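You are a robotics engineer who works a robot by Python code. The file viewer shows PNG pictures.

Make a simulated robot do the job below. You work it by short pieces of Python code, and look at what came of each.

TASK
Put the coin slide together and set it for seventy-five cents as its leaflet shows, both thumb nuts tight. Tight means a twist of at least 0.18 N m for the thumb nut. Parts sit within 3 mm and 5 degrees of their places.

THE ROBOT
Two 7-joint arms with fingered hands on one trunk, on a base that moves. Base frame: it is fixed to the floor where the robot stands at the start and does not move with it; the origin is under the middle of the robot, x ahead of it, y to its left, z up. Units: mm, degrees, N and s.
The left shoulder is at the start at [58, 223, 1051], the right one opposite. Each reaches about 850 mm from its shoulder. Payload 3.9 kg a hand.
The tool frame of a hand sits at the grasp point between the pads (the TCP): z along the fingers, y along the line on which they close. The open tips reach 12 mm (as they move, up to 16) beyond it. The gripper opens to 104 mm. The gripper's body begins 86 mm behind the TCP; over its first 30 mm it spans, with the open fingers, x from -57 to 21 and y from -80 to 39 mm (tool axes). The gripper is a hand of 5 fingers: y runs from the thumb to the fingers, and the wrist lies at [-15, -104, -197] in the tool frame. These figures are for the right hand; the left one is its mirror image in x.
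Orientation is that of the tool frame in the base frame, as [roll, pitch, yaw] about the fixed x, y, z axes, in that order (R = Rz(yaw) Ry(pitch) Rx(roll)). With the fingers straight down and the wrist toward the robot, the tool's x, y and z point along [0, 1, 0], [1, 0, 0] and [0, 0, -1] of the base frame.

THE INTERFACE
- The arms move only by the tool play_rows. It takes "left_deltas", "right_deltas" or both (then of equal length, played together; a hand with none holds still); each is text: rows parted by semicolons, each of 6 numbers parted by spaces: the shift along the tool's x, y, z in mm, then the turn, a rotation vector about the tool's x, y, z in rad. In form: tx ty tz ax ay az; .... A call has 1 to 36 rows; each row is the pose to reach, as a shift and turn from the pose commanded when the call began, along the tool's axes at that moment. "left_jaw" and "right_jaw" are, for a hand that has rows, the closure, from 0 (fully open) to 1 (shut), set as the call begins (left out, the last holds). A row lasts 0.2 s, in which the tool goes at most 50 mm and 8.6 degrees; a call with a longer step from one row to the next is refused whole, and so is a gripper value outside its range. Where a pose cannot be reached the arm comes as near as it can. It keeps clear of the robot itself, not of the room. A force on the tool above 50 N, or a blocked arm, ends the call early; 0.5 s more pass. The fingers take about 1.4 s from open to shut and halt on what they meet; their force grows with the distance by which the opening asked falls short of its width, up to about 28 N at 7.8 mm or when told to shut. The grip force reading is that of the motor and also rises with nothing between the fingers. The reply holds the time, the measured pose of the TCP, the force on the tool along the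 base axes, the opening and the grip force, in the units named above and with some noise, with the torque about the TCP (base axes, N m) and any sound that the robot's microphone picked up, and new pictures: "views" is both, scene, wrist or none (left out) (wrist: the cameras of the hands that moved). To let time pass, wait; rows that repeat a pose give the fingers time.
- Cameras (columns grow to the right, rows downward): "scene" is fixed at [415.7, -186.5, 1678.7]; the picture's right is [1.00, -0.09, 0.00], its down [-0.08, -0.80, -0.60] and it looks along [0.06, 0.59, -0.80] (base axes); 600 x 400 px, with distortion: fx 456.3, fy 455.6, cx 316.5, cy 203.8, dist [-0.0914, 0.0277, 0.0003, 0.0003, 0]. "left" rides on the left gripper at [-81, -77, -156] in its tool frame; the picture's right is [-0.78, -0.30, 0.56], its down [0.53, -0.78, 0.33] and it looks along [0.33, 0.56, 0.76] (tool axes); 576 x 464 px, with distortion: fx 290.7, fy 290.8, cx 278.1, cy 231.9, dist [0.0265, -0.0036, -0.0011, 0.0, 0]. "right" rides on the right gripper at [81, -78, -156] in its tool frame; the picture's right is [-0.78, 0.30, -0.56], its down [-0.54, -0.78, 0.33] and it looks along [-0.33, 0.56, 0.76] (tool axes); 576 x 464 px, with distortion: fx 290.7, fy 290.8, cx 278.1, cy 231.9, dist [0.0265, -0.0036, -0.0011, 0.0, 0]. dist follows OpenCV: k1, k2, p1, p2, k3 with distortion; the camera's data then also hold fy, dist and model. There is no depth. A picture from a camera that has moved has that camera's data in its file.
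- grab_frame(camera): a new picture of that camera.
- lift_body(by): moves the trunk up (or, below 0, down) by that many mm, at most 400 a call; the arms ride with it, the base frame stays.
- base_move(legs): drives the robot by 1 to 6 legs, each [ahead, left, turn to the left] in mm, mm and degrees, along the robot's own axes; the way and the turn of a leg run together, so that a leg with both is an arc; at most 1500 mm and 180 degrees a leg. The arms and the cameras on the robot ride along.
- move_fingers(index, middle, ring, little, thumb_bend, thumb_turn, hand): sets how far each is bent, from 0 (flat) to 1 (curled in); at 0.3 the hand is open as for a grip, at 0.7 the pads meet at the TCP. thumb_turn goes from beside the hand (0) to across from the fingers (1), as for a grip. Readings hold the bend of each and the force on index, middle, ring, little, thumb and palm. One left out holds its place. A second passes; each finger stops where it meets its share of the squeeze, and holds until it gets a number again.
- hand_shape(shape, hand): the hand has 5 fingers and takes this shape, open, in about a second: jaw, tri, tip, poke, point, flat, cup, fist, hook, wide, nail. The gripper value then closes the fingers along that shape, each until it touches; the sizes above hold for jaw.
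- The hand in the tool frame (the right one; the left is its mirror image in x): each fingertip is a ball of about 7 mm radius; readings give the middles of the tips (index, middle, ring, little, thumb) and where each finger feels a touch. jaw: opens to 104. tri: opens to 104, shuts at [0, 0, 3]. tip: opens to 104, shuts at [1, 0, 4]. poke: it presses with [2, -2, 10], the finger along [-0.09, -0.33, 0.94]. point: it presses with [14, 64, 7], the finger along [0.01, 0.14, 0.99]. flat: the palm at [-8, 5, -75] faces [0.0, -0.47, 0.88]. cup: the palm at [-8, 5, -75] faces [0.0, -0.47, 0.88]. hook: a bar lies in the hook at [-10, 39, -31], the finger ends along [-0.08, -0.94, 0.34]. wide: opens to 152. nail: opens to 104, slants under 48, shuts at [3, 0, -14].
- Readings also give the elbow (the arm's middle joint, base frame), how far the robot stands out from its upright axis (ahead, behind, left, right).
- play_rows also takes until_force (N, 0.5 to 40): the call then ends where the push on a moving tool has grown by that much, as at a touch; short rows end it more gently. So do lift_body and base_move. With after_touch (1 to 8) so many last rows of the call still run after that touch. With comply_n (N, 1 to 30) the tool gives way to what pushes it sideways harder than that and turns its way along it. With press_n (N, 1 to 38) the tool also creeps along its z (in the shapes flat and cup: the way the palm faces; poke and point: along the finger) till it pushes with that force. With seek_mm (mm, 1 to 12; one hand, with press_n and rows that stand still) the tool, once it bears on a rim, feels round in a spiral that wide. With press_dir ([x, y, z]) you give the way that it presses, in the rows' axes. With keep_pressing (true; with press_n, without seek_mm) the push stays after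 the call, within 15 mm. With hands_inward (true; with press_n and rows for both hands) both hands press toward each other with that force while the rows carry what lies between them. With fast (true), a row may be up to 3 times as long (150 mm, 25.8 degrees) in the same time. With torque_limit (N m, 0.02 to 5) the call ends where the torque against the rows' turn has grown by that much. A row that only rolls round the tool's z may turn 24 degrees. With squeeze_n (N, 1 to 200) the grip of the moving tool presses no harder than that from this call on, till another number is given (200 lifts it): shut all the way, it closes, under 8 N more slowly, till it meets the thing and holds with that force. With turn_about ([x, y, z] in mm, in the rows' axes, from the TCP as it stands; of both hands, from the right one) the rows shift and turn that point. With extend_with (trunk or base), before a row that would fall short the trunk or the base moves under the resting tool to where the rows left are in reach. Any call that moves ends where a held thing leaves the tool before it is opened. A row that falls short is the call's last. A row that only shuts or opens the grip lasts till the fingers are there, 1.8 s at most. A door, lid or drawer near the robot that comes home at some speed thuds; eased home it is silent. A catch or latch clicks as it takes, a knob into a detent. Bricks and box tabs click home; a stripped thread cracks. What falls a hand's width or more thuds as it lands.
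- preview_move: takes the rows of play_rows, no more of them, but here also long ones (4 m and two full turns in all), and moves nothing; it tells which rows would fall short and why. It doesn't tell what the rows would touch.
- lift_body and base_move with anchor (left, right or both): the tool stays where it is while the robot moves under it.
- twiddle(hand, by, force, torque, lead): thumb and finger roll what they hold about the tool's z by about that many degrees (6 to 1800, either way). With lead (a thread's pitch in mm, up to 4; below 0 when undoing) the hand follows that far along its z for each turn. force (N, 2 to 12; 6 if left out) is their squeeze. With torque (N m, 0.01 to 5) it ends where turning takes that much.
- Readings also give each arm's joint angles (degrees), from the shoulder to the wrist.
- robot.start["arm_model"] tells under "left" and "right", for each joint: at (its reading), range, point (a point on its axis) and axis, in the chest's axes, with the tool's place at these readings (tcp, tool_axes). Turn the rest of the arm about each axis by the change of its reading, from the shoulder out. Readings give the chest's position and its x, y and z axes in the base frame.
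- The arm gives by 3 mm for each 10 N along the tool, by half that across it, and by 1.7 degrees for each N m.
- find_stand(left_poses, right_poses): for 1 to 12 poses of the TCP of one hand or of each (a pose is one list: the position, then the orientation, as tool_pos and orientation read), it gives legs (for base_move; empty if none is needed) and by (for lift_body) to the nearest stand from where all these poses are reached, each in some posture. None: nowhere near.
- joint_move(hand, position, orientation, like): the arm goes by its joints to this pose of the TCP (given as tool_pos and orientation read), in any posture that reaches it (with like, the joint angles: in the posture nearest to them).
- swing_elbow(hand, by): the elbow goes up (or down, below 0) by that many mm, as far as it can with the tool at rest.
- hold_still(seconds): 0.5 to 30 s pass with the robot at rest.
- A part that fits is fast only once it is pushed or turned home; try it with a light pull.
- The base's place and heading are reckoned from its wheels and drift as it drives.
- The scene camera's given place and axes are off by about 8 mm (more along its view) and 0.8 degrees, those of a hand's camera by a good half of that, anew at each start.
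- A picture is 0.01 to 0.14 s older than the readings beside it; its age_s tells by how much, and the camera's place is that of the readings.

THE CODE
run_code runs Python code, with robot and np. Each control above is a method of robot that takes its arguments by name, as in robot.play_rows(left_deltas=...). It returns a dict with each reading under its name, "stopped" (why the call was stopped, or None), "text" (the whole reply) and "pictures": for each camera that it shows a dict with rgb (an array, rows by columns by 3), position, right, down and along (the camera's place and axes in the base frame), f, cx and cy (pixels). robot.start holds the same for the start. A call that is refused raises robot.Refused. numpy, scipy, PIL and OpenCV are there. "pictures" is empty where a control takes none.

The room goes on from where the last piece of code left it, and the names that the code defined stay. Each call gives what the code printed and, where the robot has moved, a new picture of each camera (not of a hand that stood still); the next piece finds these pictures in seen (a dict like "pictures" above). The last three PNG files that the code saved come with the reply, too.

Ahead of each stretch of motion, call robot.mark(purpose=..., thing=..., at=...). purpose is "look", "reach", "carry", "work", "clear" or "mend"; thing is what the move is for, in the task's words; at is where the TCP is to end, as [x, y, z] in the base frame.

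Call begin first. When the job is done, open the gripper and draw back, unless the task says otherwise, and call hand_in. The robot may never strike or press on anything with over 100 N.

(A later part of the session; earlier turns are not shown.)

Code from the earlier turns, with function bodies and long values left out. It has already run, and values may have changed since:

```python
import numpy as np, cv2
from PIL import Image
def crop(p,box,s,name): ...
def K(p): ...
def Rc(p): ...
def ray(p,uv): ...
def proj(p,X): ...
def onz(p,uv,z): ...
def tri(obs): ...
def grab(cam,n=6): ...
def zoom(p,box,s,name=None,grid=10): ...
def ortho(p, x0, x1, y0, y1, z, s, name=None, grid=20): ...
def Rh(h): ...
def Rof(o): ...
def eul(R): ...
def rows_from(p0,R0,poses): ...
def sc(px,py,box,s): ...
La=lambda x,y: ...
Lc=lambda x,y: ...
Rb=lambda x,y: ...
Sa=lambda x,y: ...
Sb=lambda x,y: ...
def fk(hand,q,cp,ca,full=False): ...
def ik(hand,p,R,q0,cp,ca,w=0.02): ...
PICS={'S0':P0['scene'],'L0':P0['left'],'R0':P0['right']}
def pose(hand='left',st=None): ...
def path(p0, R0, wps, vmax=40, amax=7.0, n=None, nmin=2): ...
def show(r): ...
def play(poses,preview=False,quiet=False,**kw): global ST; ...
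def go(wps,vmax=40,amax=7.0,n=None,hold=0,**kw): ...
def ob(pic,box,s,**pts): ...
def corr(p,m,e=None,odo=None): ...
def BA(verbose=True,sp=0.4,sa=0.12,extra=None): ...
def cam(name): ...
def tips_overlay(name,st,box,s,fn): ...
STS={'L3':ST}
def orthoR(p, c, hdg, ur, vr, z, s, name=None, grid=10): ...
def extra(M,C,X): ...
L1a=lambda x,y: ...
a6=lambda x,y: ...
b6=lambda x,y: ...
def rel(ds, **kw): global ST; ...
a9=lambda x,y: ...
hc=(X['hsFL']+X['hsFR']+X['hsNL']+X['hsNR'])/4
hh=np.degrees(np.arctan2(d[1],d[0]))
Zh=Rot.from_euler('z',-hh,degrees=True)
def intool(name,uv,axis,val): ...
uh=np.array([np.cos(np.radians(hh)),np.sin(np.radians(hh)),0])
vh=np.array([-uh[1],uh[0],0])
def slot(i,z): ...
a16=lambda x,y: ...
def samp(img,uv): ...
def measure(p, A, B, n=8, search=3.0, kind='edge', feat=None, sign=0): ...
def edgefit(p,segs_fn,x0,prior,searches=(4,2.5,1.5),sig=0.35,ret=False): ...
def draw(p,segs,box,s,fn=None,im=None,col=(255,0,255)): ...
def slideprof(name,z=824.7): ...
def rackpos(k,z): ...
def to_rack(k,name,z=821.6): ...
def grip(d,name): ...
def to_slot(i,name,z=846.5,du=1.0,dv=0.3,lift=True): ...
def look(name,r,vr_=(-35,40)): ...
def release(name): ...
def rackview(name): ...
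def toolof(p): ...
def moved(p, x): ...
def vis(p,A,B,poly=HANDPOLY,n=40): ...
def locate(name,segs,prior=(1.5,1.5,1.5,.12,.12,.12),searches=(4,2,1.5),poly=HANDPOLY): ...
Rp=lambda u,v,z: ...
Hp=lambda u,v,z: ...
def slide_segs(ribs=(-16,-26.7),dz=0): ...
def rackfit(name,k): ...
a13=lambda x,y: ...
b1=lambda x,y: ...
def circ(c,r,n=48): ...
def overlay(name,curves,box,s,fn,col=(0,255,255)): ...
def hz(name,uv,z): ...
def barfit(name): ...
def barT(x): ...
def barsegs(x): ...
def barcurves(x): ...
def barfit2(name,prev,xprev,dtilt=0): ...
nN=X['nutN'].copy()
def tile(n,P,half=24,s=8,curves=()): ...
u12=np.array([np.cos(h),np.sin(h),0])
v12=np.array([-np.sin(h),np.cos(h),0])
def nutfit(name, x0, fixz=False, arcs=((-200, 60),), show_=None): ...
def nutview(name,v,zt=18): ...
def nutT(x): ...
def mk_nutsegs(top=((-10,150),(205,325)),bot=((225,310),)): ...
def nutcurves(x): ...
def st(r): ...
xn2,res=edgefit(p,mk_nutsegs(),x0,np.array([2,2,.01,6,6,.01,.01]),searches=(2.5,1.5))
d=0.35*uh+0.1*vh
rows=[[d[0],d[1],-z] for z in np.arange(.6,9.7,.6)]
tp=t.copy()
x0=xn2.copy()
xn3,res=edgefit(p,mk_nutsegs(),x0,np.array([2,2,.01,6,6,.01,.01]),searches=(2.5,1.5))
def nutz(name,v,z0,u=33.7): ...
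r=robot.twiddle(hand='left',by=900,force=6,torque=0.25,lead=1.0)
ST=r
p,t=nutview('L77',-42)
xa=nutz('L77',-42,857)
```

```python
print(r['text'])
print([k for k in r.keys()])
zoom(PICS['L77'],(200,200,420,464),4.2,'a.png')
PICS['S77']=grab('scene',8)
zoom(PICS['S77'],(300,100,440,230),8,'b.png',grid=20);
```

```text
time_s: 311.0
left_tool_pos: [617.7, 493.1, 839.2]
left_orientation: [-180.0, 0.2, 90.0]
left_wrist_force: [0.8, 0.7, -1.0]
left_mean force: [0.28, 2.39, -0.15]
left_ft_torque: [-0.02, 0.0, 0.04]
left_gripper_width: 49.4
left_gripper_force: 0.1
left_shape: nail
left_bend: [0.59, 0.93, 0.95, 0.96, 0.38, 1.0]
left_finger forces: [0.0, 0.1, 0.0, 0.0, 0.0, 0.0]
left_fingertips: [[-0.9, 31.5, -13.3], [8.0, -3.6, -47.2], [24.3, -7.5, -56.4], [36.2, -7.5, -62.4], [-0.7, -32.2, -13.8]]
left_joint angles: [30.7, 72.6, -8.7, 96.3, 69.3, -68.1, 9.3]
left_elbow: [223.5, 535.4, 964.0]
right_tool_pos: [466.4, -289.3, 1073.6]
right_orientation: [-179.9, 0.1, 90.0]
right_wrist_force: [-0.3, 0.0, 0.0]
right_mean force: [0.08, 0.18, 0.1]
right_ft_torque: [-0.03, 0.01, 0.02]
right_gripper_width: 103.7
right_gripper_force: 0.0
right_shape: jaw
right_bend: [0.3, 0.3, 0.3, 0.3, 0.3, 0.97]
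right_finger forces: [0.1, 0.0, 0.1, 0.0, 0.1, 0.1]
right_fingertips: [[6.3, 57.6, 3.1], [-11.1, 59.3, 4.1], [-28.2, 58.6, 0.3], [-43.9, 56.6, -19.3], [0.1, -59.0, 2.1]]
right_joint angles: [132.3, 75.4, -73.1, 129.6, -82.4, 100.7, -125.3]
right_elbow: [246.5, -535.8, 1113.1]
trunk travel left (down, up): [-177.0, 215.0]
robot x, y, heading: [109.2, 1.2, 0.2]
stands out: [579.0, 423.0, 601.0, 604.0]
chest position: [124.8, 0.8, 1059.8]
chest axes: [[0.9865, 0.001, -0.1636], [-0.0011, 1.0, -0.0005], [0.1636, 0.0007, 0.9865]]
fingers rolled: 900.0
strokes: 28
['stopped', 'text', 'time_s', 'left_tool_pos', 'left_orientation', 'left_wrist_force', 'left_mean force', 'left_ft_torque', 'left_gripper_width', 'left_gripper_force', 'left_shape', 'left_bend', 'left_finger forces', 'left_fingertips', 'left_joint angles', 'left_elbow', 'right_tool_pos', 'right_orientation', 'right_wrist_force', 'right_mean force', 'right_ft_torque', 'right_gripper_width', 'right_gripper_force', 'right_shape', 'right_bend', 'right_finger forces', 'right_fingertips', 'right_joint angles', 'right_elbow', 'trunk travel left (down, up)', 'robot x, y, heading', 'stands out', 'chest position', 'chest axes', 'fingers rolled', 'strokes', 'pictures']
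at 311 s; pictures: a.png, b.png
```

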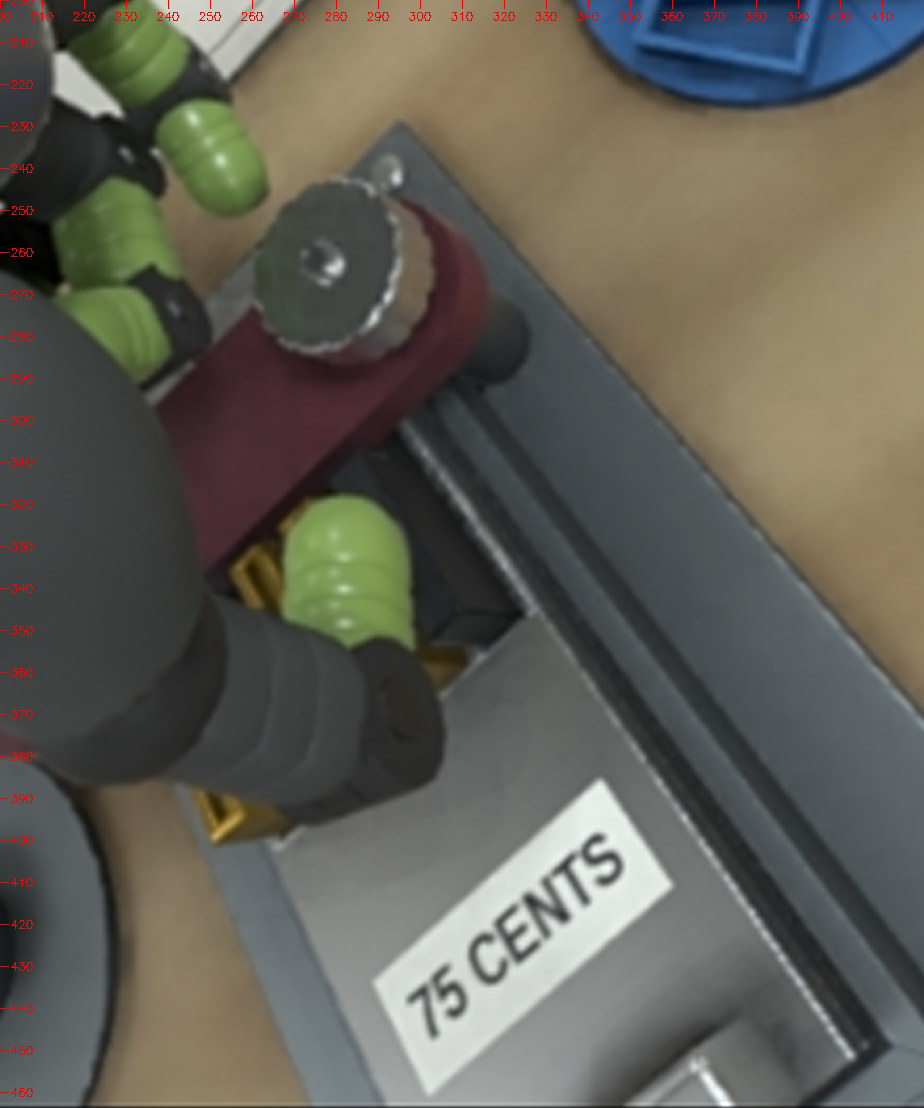

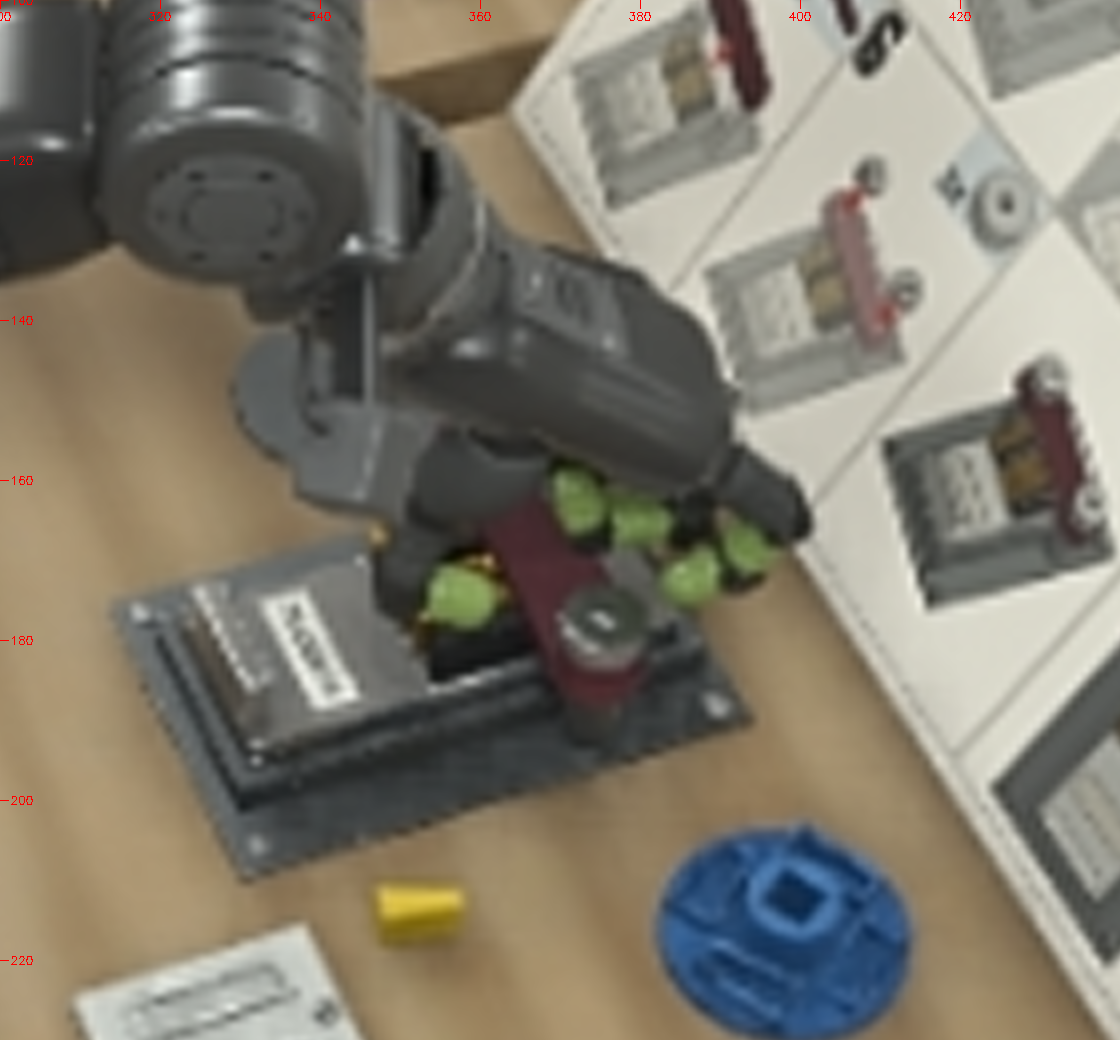

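```python
p0,R0=pose()
tg=np.array([nN[0],nN[1],828.])+1.5*v12+0.7*u12
wps=[(p0+[0,0,34],R0),(np.array([600,400,895.]),Rh(4)),(np.array([565,215,865.]),Rh(8)),(tg,Rh(8))]
ps=path(p0,R0,wps,40); print(len(ps)); play(ps,preview=True)
```

```text
13
every row is in reach
left fingertips at the last pose, as now bent (base frame): [[591.0, 186.0, 842.0], [555.0, 190.0, 876.0], [549.0, 207.0, 885.0], [547.0, 217.0, 891.0], [528.0, 177.0, 843.0]]
at 311 s; pictures: scene
```

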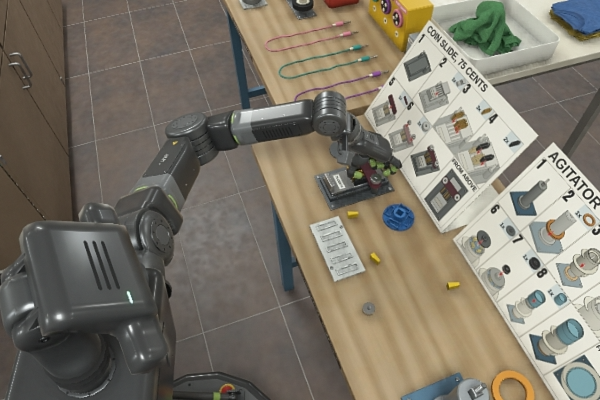

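```python
robot.mark(purpose='reach',thing='second thumb nut',at=[nN[0],nN[1],796])
ps=[(p0+[0,0,8],R0),(p0+[0,0,22],R0)]+path(p0+[0,0,22],R0,[(p0+[0,-3,42],R0),(np.array([600,400,895.]),Rh(4)),(np.array([565,215,865.]),Rh(8)),(tg,Rh(8))],40)
r=play(ps+[ps[-1]]*2,left_jaw=0.62,quiet=True); st(r)
PICS['L78']=grab('left',10); STS['L78']=ST
t,Rt=toolof(cam('L78'));print(t)
Image.fromarray(orthoR(cam('L78'),t,8,(-30,30),(-30,30),814.5,14,grid=5)).save('a.png')
```

```text
None [558.6, 182.4, 826.3] [179.9, 0.0, 98.1] F [0.2, -1.0, 0.6] [0.05, 0.25, -0.19] T [0.02, -0.01, 0.0] w 40.0 [0.0, 0.0, 0.0, 0.1, 0.0, 0.0] None []
[558.2142693  182.19897209 828.08788034]
at 315 s; pictures: scene, left, a.png
```

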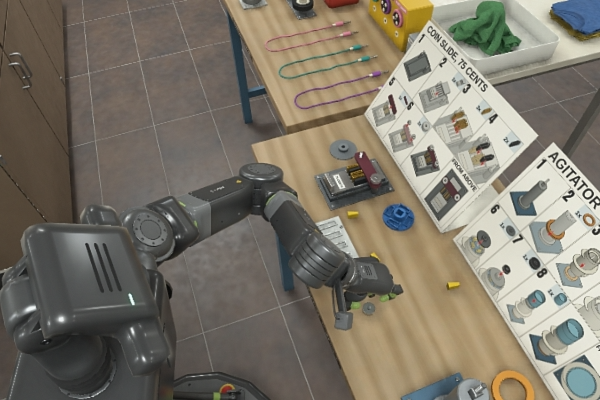

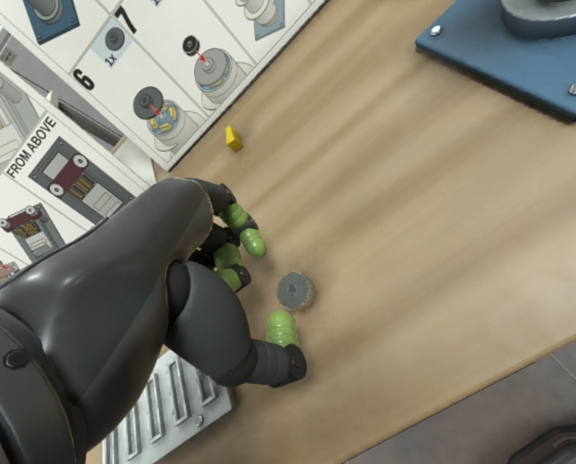

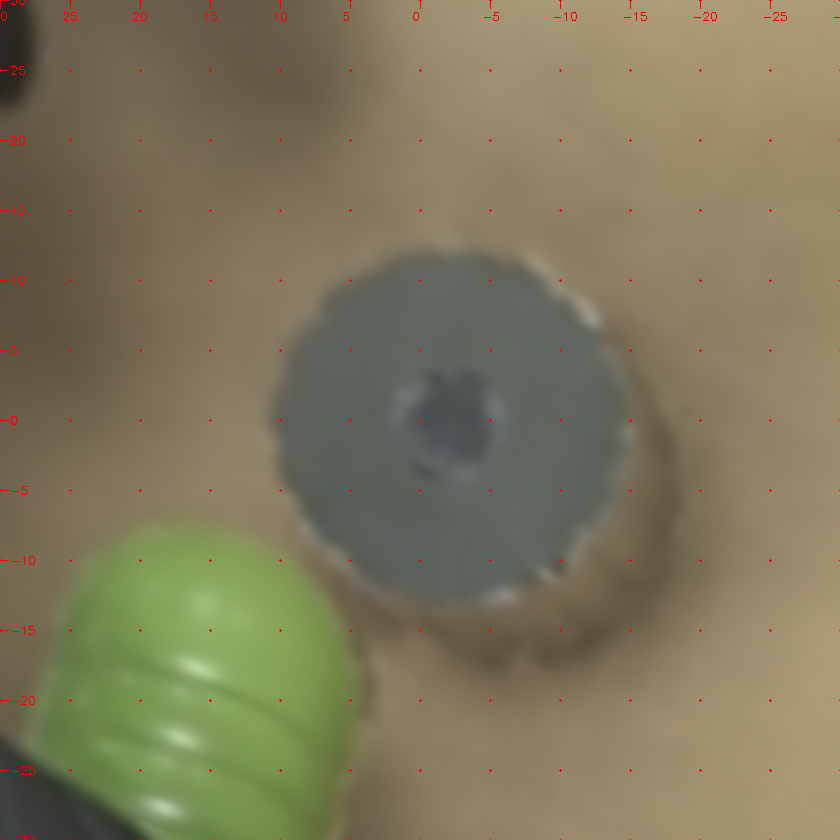

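```python
h=np.radians(8); u8=np.array([np.cos(h),np.sin(h),0]); v8=np.array([-np.sin(h),np.cos(h),0])
d=1.0*u8-0.4*v8
r=rel([[d[0]*.5,d[1]*.5,-5],[d[0],d[1],-13],[d[0],d[1],-20],[d[0],d[1],-25.5],[d[0],d[1],-29],[d[0],d[1],-30.7]],until_force=3,quiet=True); st(r)
PICS['L79']=grab('left',10); STS['L79']=ST
t,Rt=toolof(cam('L79'));print(t)
Image.fromarray(orthoR(cam('L79'),t,8,(-35,35),(-30,30),814.5,14,grid=5)).save('a.png')
```

```text
None [561.1, 182.5, 798.8] [179.9, -0.1, 98.1] F [0.1, -0.3, -0.6] None T [-0.02, 0.05, -0.01] w 40.0 [0.0, 0.0, 0.0, 0.0, 0.0, 0.0] None []
[560.6777004  182.05305413 798.9310689 ]
at 317 s; pictures: scene, left, a.png
```

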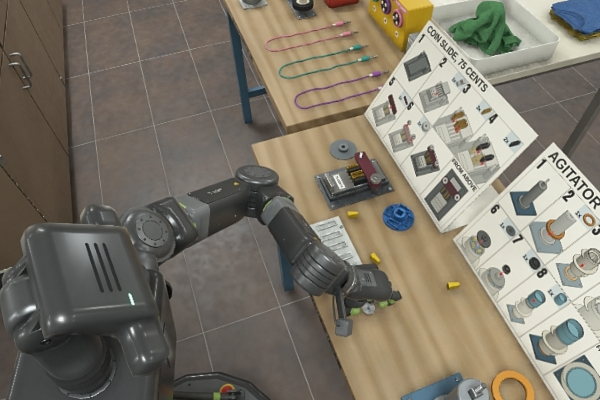

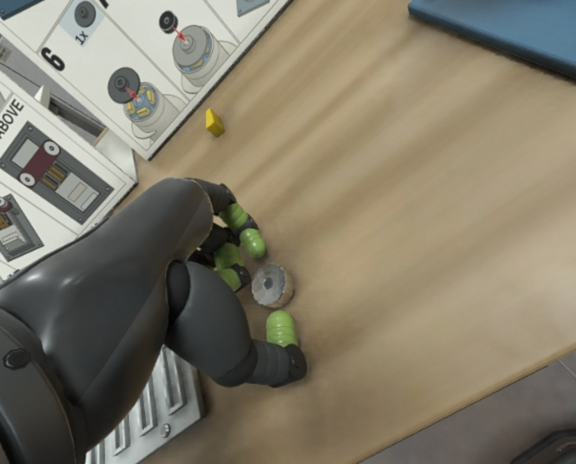

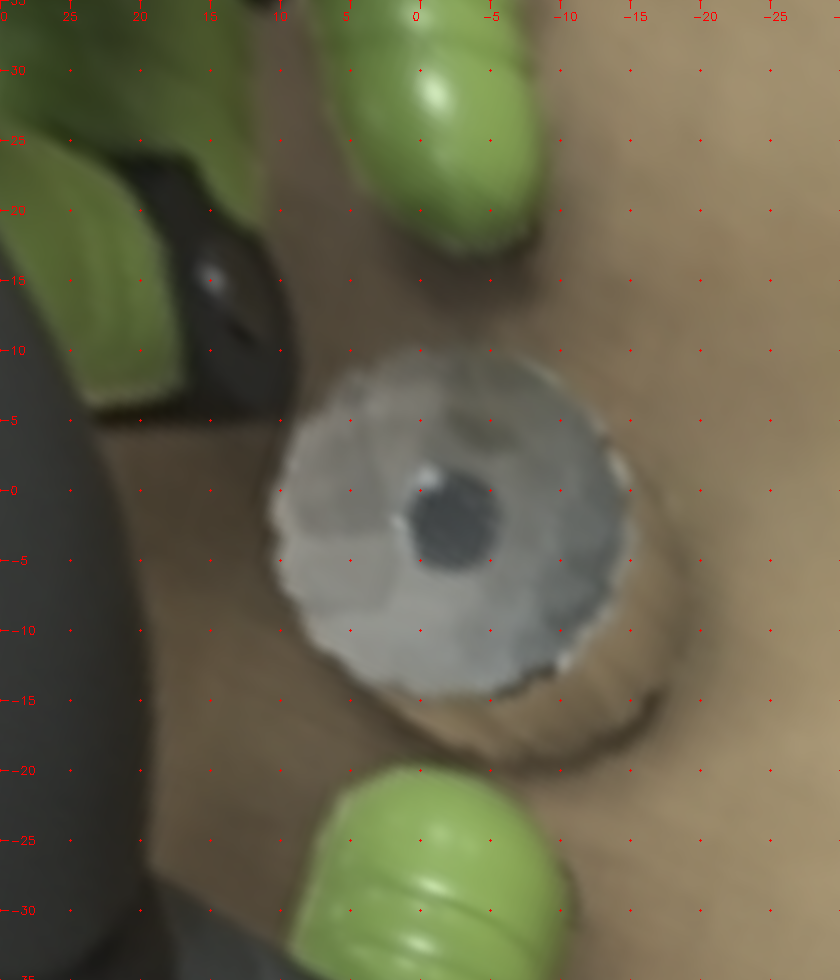

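```python
d=-0.9*u8-0.8*v8
r=rel([[d[0],d[1],-1.2],[d[0],d[1],-2.2]],until_force=3,quiet=True); st(r)
r=rel([[0,0,0]],left_jaw=1.0,squeeze_n=7,quiet=True); st(r); print(r['left_fingertips'])
PICS['L80']=grab('left',10); STS['L80']=ST
t,Rt=toolof(cam('L80'));print(t)
Image.fromarray(orthoR(cam('L80'),t,8,(-35,35),(-30,30),t[2]+18,14,grid=5)).save('a.png')
```

```text
None [561.6, 181.5, 796.3] [179.9, -0.1, 98.1] F [-0.5, 0.0, 0.0] None T [-0.03, 0.0, 0.03] w 40.0 [0.0, 0.1, 0.1, 0.0, 0.0, 0.0] None []
None [561.6, 181.6, 796.3] [179.9, -0.1, 98.1] F [-1.5, 0.0, -0.3] [-0.03, -0.02, 0.07] T [0.0, 0.01, -0.01] w 21.2 [5.8, 0.0, 0.0, 0.0, 5.8, 0.0] [[-1.8, 11.1, -14.1], None, None, None, [-2.8, -14.5, -15.0]] []
[[-2.9, 15.8, -14.0], [9.4, -3.3, -49.5], [25.1, -7.6, -57.9], [36.1, -7.7, -64.3], [-3.7, -19.5, -14.8]]
[559.22496836 182.10353849 794.97038467]
at 319 s; pictures: scene, left, a.png
```

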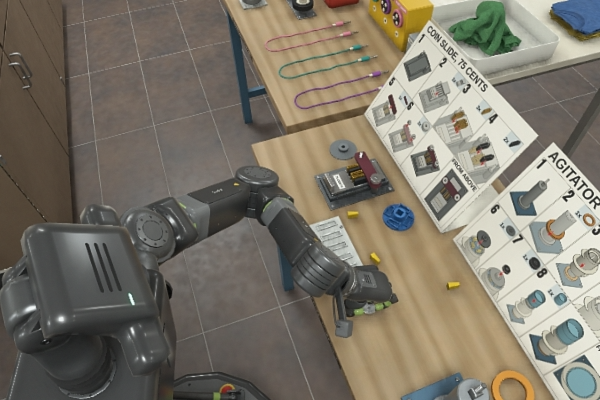

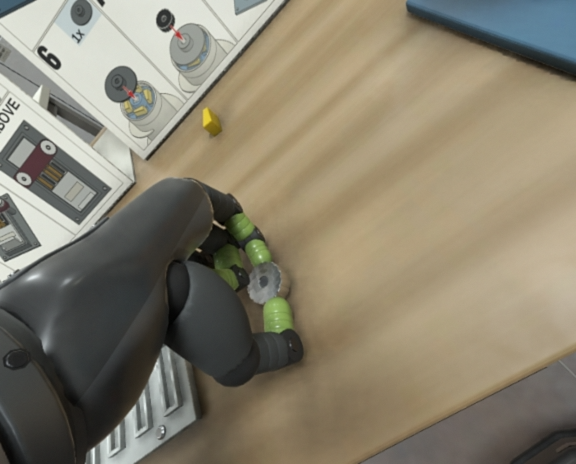

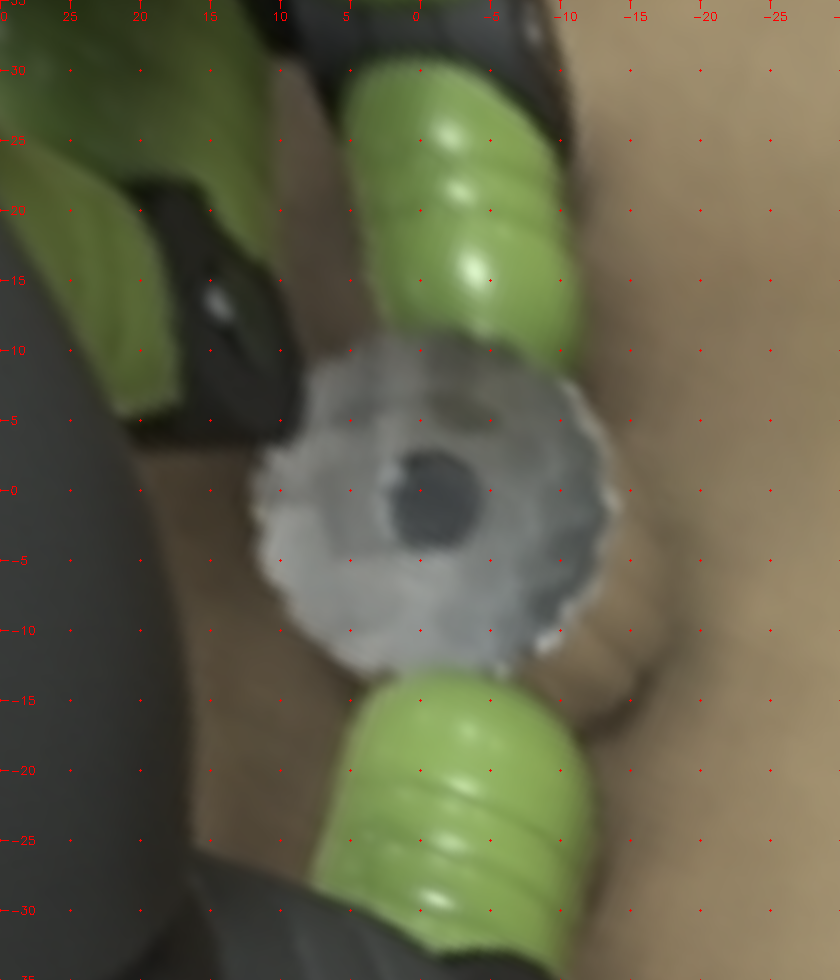

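```python
p0,R0=pose()
tg=Hp(35.4,42.8,863.5)-[.8,.5,0]
robot.mark(purpose='carry',thing='second thumb nut to the left stud',at=[tg[0],tg[1],843])
ps=[(p0+[0,0,4],R0),(p0+[0,0,12],R0)]
ps+=path(p0+[0,0,12],R0,[(p0+[2,14,45],Rh(8.5)),(np.array([582,385,892.]),Rh(12)),(tg+[-2,-14,20],Rh(15)),(tg,Rh(15))],vmax=34)
ps+=[ps[-1]]*2
r=play(ps,quiet=True); st(r)
p,t=nutview('L81',42)
overlay('L81',[[a,b] for a,b,o in slide_segs(ribs=())]+[circ(Hp(33.6,42,859),3),circ(Hp(33.6,42,842.4),4.4)],(200,170,576,464),3,'a.png')
xn,res=edgefit(p,mk_nutsegs(),[*(Zh.apply(t-hc)[:2]+[-1.5,-.7]),t[2]+18,0,0,12.85,9.04],np.array([2,2,.01,6,6,.01,.01]),searches=(3,2,1.5)); print(xn.round(2))
overlay('L81',nutcurves(xn)+[circ(Hp(33.6,42,859),3),circ(Hp(33.6,42,842.4),4.4)],(230,240,330,340),10,'b.png')
Image.fromarray(orthoR(p,hc,hh,(10,60),(17,67),842.4,16,grid=5)).save('c.png')
```

```text
None [600.3, 561.7, 864.6] [-179.9, 0.0, 105.0] F [0.2, 0.5, -0.7] [0.12, 0.02, -0.15] T [-0.02, -0.01, -0.02] w 19.5 [7.6, 0.0, 0.0, 0.0, 7.9, 0.0] [[-1.6, 11.8, -12.8], None, None, None, [-2.5, -12.2, -15.1]] []
reg [ 2.01 -0.33 -0.72 -0.01  1.37 -0.18] [0.13, -0.61, -0.59, -0.11, -0.19, 0.15, -0.21]
tool [601.9 560.2 864. ] [ 34.72  40.9  864.03]
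[ 34.67  39.35 882.03   0.05   3.91  12.85   9.04]
at 324 s; pictures: scene, left, a.png, b.png, c.png
```

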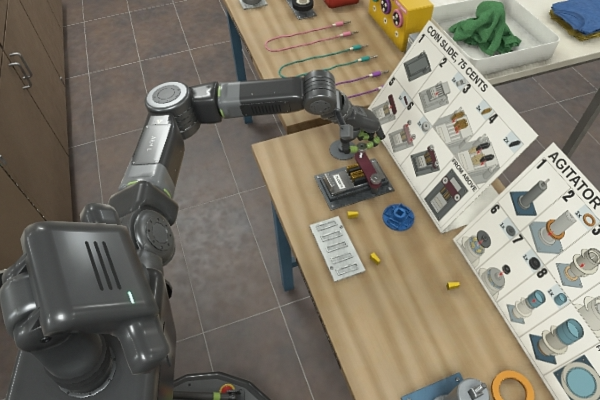

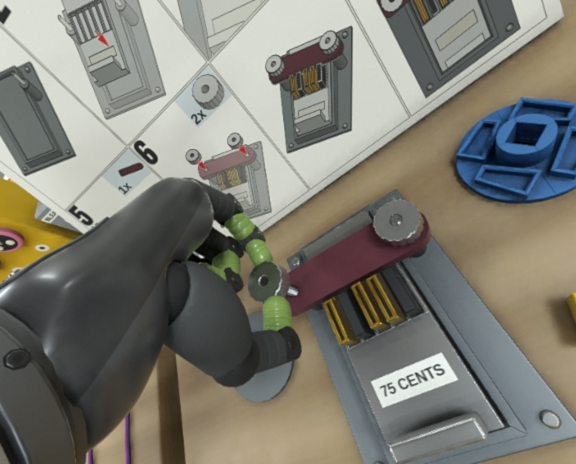

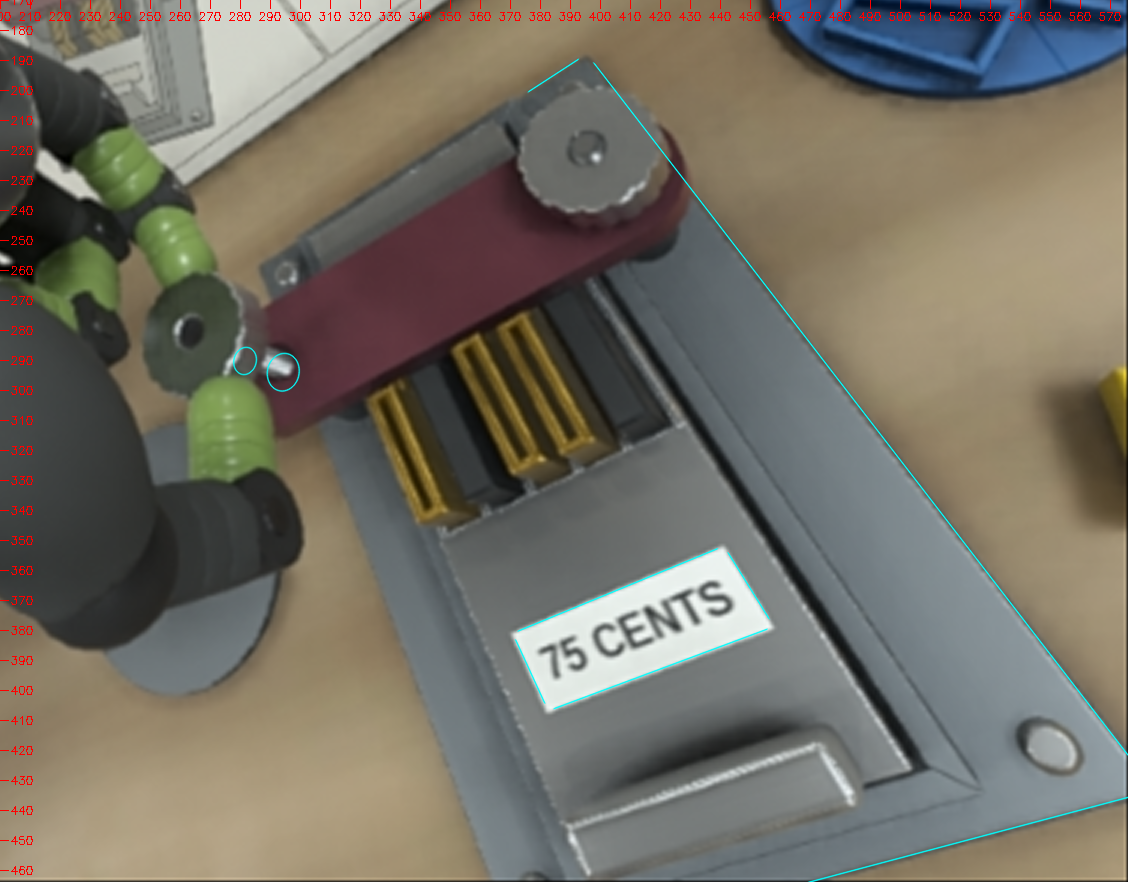

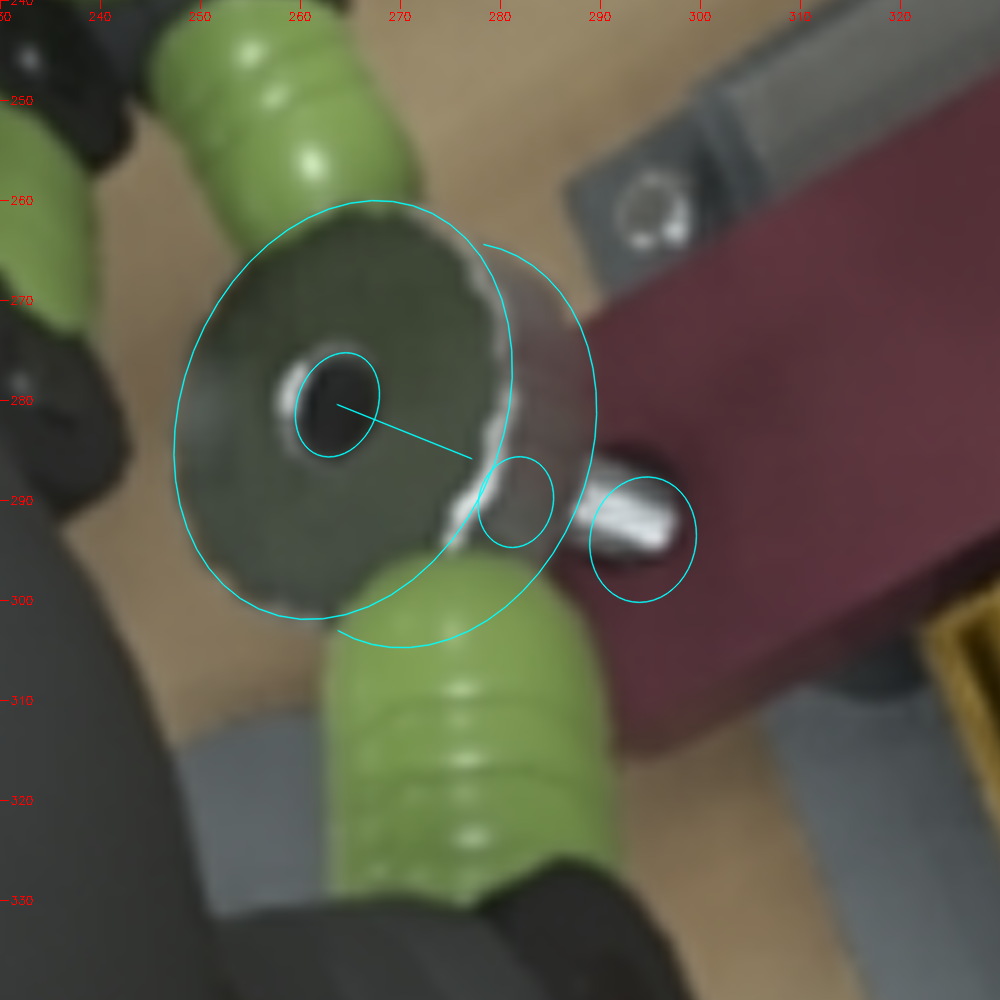

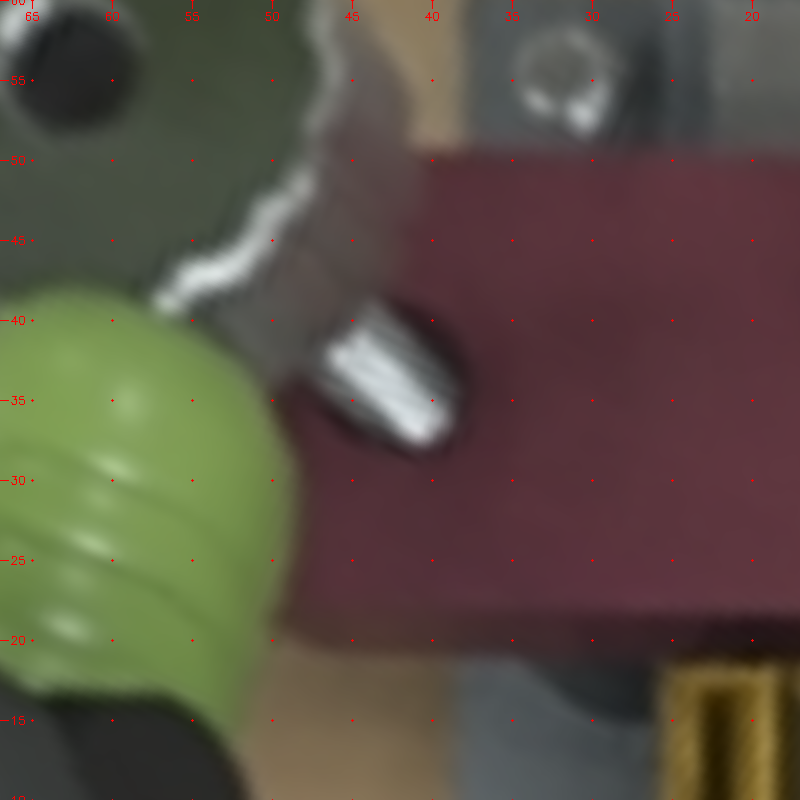

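```python
def segs2():
    sg=slide_segs(ribs=())[:4]
    pe=dict(n=8,feat=(-1,0,1.))
    sg+=[(Hp(-70,-55.4,802.8),Hp(15,-55.4,802.8),pe)]
    return sg
for pri in [(1.5,1.5,1.5,.12,.12,.12),(1.5,1.5,1.5,.05,.05,.05)]:
    p,x,res,sd=locate('L81',segs2(),prior=pri); t=toolof(p)[0]
    print(x.round(2),res,sd.round(2),(Zh.apply(t-hc)+[0,0,hc[2]]).round(2))
    print(' hole',hz('L81',(293.0,290.9),842.4).round(2),' stud',hz('L81',(293.2,291.6),842.4).round(2),' nut top',hz('L81',(263.7,280.4),t[2]+18).round(2), 'nut R',hz('L81',(395.5,219.3),858).round(2))
Image.fromarray(orthoR(p,hc,hh,(-20,60),(-62,62),842.4,9,grid=5)).save('a.png')
```

```text
[ 1.05 -0.04 -0.97  0.03 -0.01 -0.07] [0.21, -0.19, 0.11, -0.18, -0.03] [0.14 0.15 0.42 0.11 0.12 0.1 ] [ 33.87  41.43 863.78]
 hole [[35.55 42.36 37.5 ]]  stud [[35.01 42.41 37.5 ]]  nut top [[33.39 39.96 76.87]] nut R [[ 34.5  -41.49  53.1 ]]
[ 0.99  0.05 -1.04  0.   -0.   -0.02] [0.21, -0.19, 0.09, -0.12, -0.03] [0.08 0.09 0.36 0.05 0.05 0.05] [ 33.83  41.53 863.71]
 hole [[35.48 42.42 37.5 ]]  stud [[34.94 42.47 37.5 ]]  nut top [[33.36 40.06 76.81]] nut R [[ 34.52 -41.4   53.1 ]]
at 324 s; pictures: a.png
```

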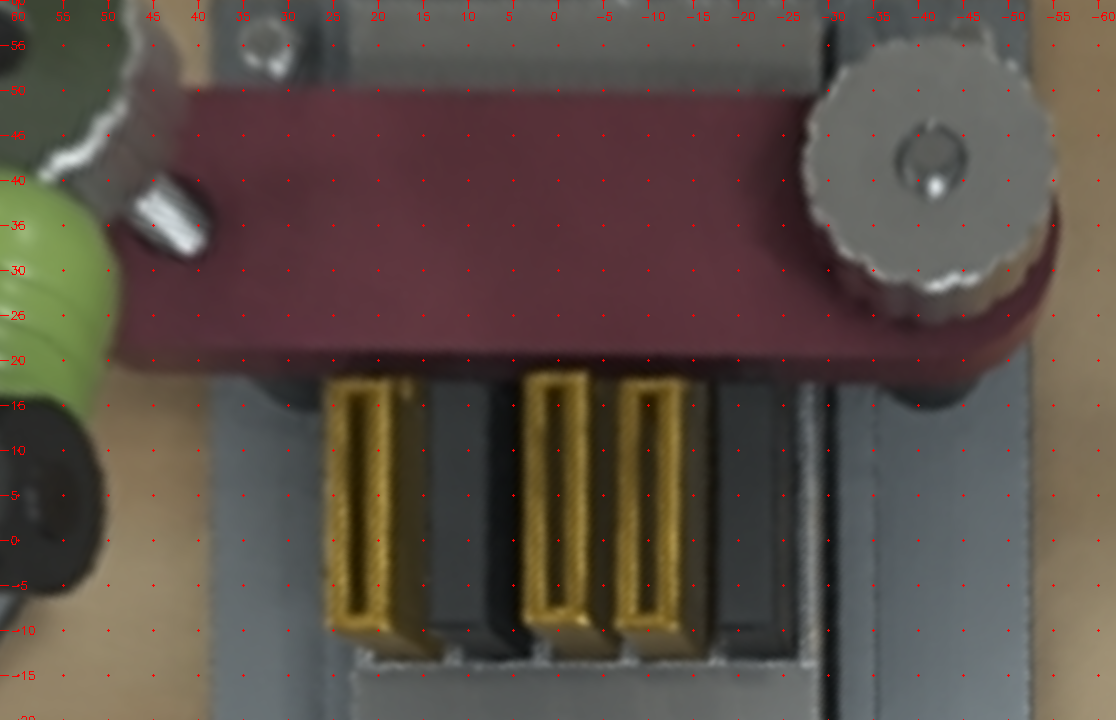

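```python
d=2.1*uh+2.5*vh
r=rel([[d[0]*.4,d[1]*.4,-1.5],[d[0]*.85,d[1]*.85,-4],[d[0],d[1],-6]],until_force=2,quiet=True); st(r)
def nutview2(name,v,u):
    PICS[name]=grab('left',10); STS[name]=ST
    p,x,res,sd=locate(name,segs2(),prior=(1.5,1.5,1.5,.06,.06,.06)); t=toolof(p)[0]
    print('reg',x.round(2),res,'tool',(Zh.apply(t-hc)+[0,0,hc[2]]).round(2))
    xn,res=edgefit(p,mk_nutsegs(),[*(Zh.apply(t-hc)[:2]+[-.7,-1.7]),t[2]+18.5,0,0,12.85,9.04],np.array([2,2,.01,6,6,.01,.01]),searches=(3,2,1.5)); print('nut',xn.round(2))
    overlay(name,nutcurves(xn)+[circ(Hp(u,v,859),3),circ(Hp(u,v,842.4),3)],(230,240,330,340),10,'a.png')
    return p,t,xn
p,t,xn=nutview2('L82',42.4,34.9)
```

```text
None [601.6, 563.2, 858.2] [-179.9, 0.1, 105.0] F [-0.1, 0.3, -0.6] None T [-0.02, 0.01, 0.0] w 19.5 [7.7, 0.0, 0.0, 0.0, 7.9, 0.0] [[-1.5, 11.4, -12.8], None, None, None, [-3.3, -12.6, -14.5]] []
reg [ 0.66 -0.78 -0.29  0.   -0.   -0.01] [0.21, -0.19, 0.1, -0.1, -0.0] tool [ 35.68  44.28 857.41]
nut [ 34.97  42.62 875.91  -0.49   2.81  12.84   9.04]
at 325 s; pictures: scene, left, a.png
```

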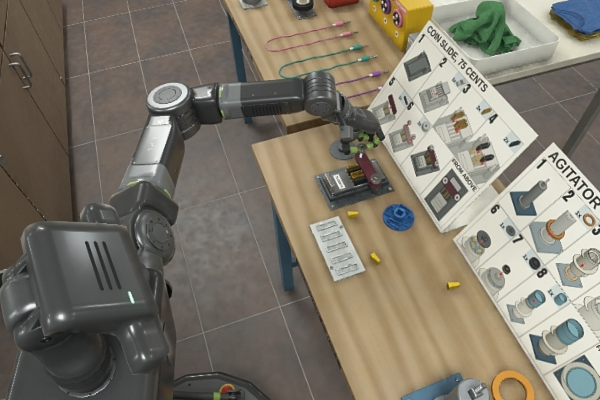

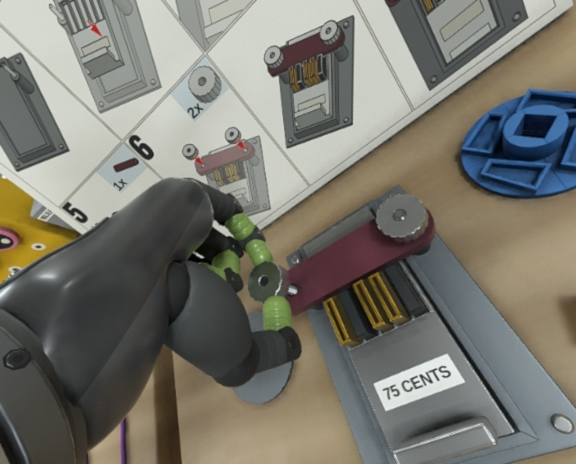

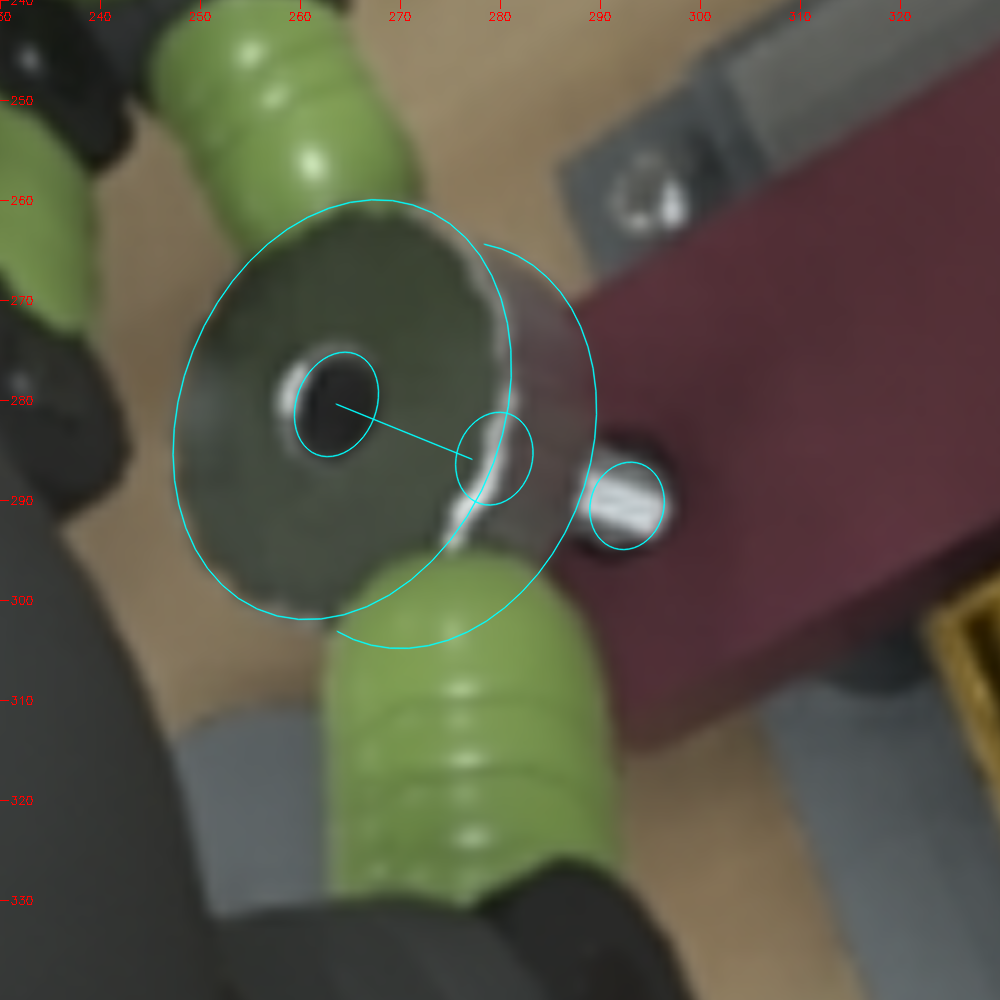

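```python
d=0.2*uh-0.1*vh
zs=list(np.arange(.7,6,.7))+[7,8.5,10,11.5,12.5]+list(np.arange(13.1,17.5,.6))
r=rel([[d[0],d[1],-z] for z in zs],until_force=2.5,quiet=True); st(r)
p,t,xn=nutview2('L83',42.4,34.9)
xa=nutz('L83',42.4,861,u=34.9)
```

```text
stopped in row 18 (left hand): the force on the tool changed by as much as was asked; the commanded pose now lies on the row's line, as far along as the tool got [602.3, 564.1, 844.2] [-179.9, 0.0, 105.0] F [-2.9, -2.5, 1.0] None T [0.0, -0.06, 0.0] w 19.7 [7.2, 0.1, 0.0, 0.0, 9.5, 0.0] [[-1.7, 11.4, -13.4], None, None, None, [-3.1, -13.0, -14.6]] []
reg [ 1.35  0.63  0.56  0.01  0.   -0.03] [0.21, -0.19, 0.18, -0.21, -0.0] tool [ 35.82  44.24 843.04]
nut [ 34.71  41.87 861.54  -0.12   2.22  12.85   9.04]
nut [ 35.22  42.49 860.45  -0.21   0.95  12.85   9.04] res 0.27
at 329 s; pictures: scene, left, a.png
```

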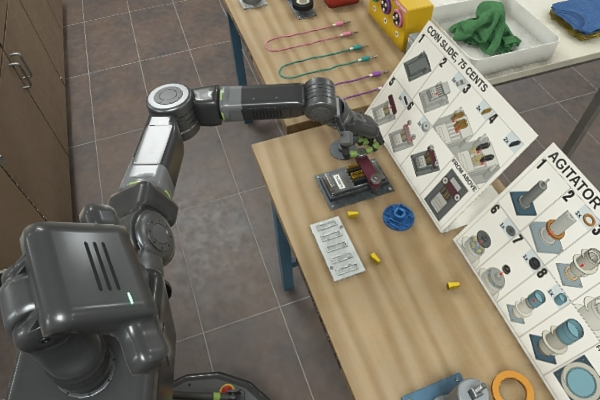

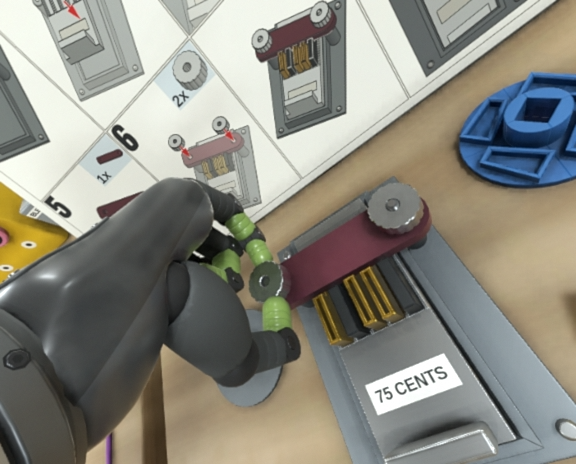

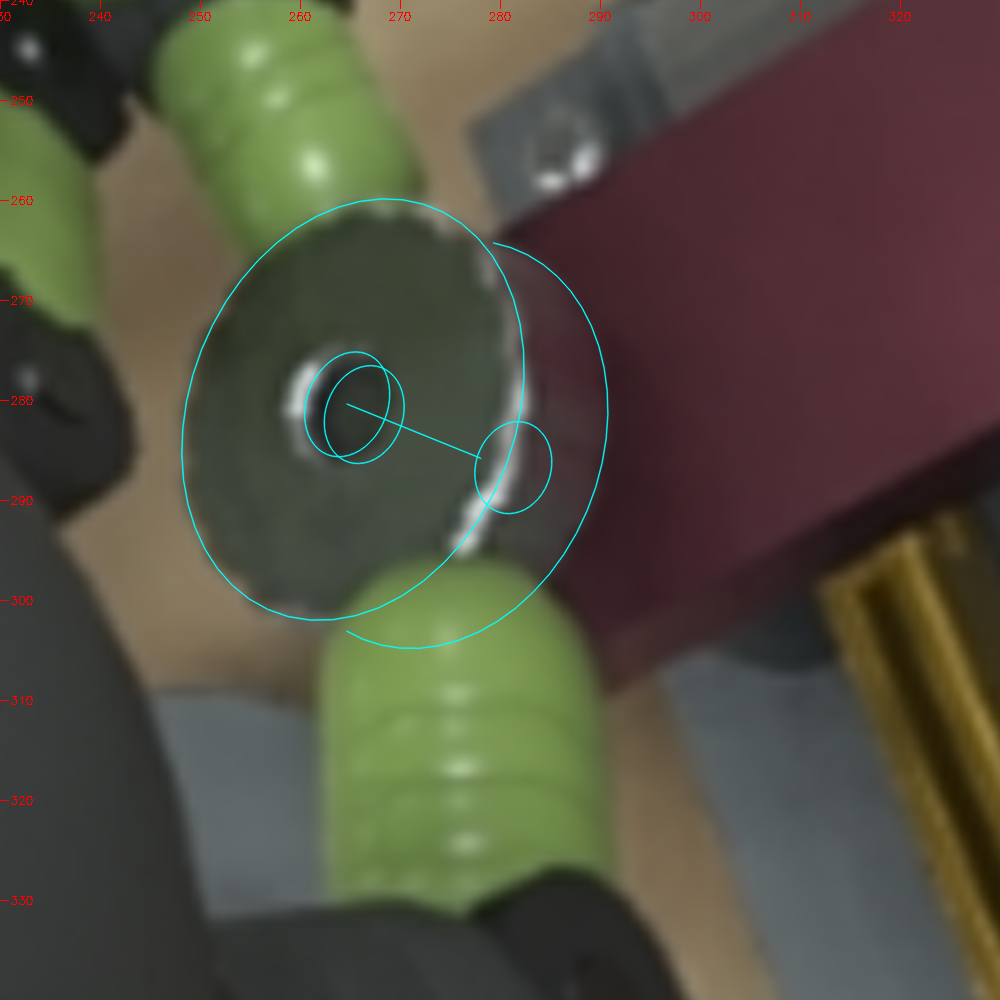

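```python
r=rel([[-.5,-.45,-.3],[-.5,-.45,-.7]],until_force=4,quiet=True); st(r)
robot.mark(purpose='work',thing='screw the second thumb nut down',at=[601.8,563.6,841])
r=robot.twiddle(hand='left',by=700,force=6,torque=0.08,lead=1.25); ST=r; show(r)
p,t,xn=nutview2('L84',42.4,34.9)
xa=nutz('L84',42.4,858.5,u=34.9)
```

```text
None [602.1, 564.1, 844.2] [-179.9, 0.0, 105.0] F [0.5, -2.0, 0.7] None T [0.05, 0.01, 0.0] w 19.2 [8.3, 0.0, 0.1, 0.1, 8.8, 0.0] [[-2.2, 11.9, -12.7], None, None, None, [-3.0, -14.1, -15.4]] []
stopped: None
   time_s: 377.5
   left_tool_pos: [600.9, 565.2, 840.8]
   left_orientation: [-179.9, 0.0, 105.0]
   left_wrist_force: [-0.7, 0.0, 0.0]
   left_ft_torque: [0.0, -0.02, 0.0]
   left_gripper_width: 26.4
   left_gripper_force: 0.1
   left_shape: nail
   left_bend: [0.71, 0.95, 0.97, 0.99, 0.5, 1.0]
   left_finger forces: [0.0, 0.0, 0.0, 0.0, 0.0, 0.1]
   left_fingertips: [[-2.1, 20.8, -12.7], [9.3, -2.7, -51.2], [24.6, -5.1, -58.8], [36.2, -7.4, -65.0], [-2.1, -22.0, -15.1]]
   left_joint angles: [36.4, 86.6, -26.1, 92.1, 73.7, -56.3, 22.5]
   fingers rolled: 699.0
   strokes: 24
reg [ 0.93  0.75  0.1   0.   -0.   -0.04] [0.2, -0.19, 0.13, -0.08, 0.0] tool [ 35.59  44.86 840.37]
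nut [ 34.82  41.95 858.87  -0.4    1.54  12.84   9.04]
nut [ 35.41  42.54 857.72  -0.11   0.7   12.85   9.04] res 0.33
at 378 s; pictures: scene, left, a.png
```

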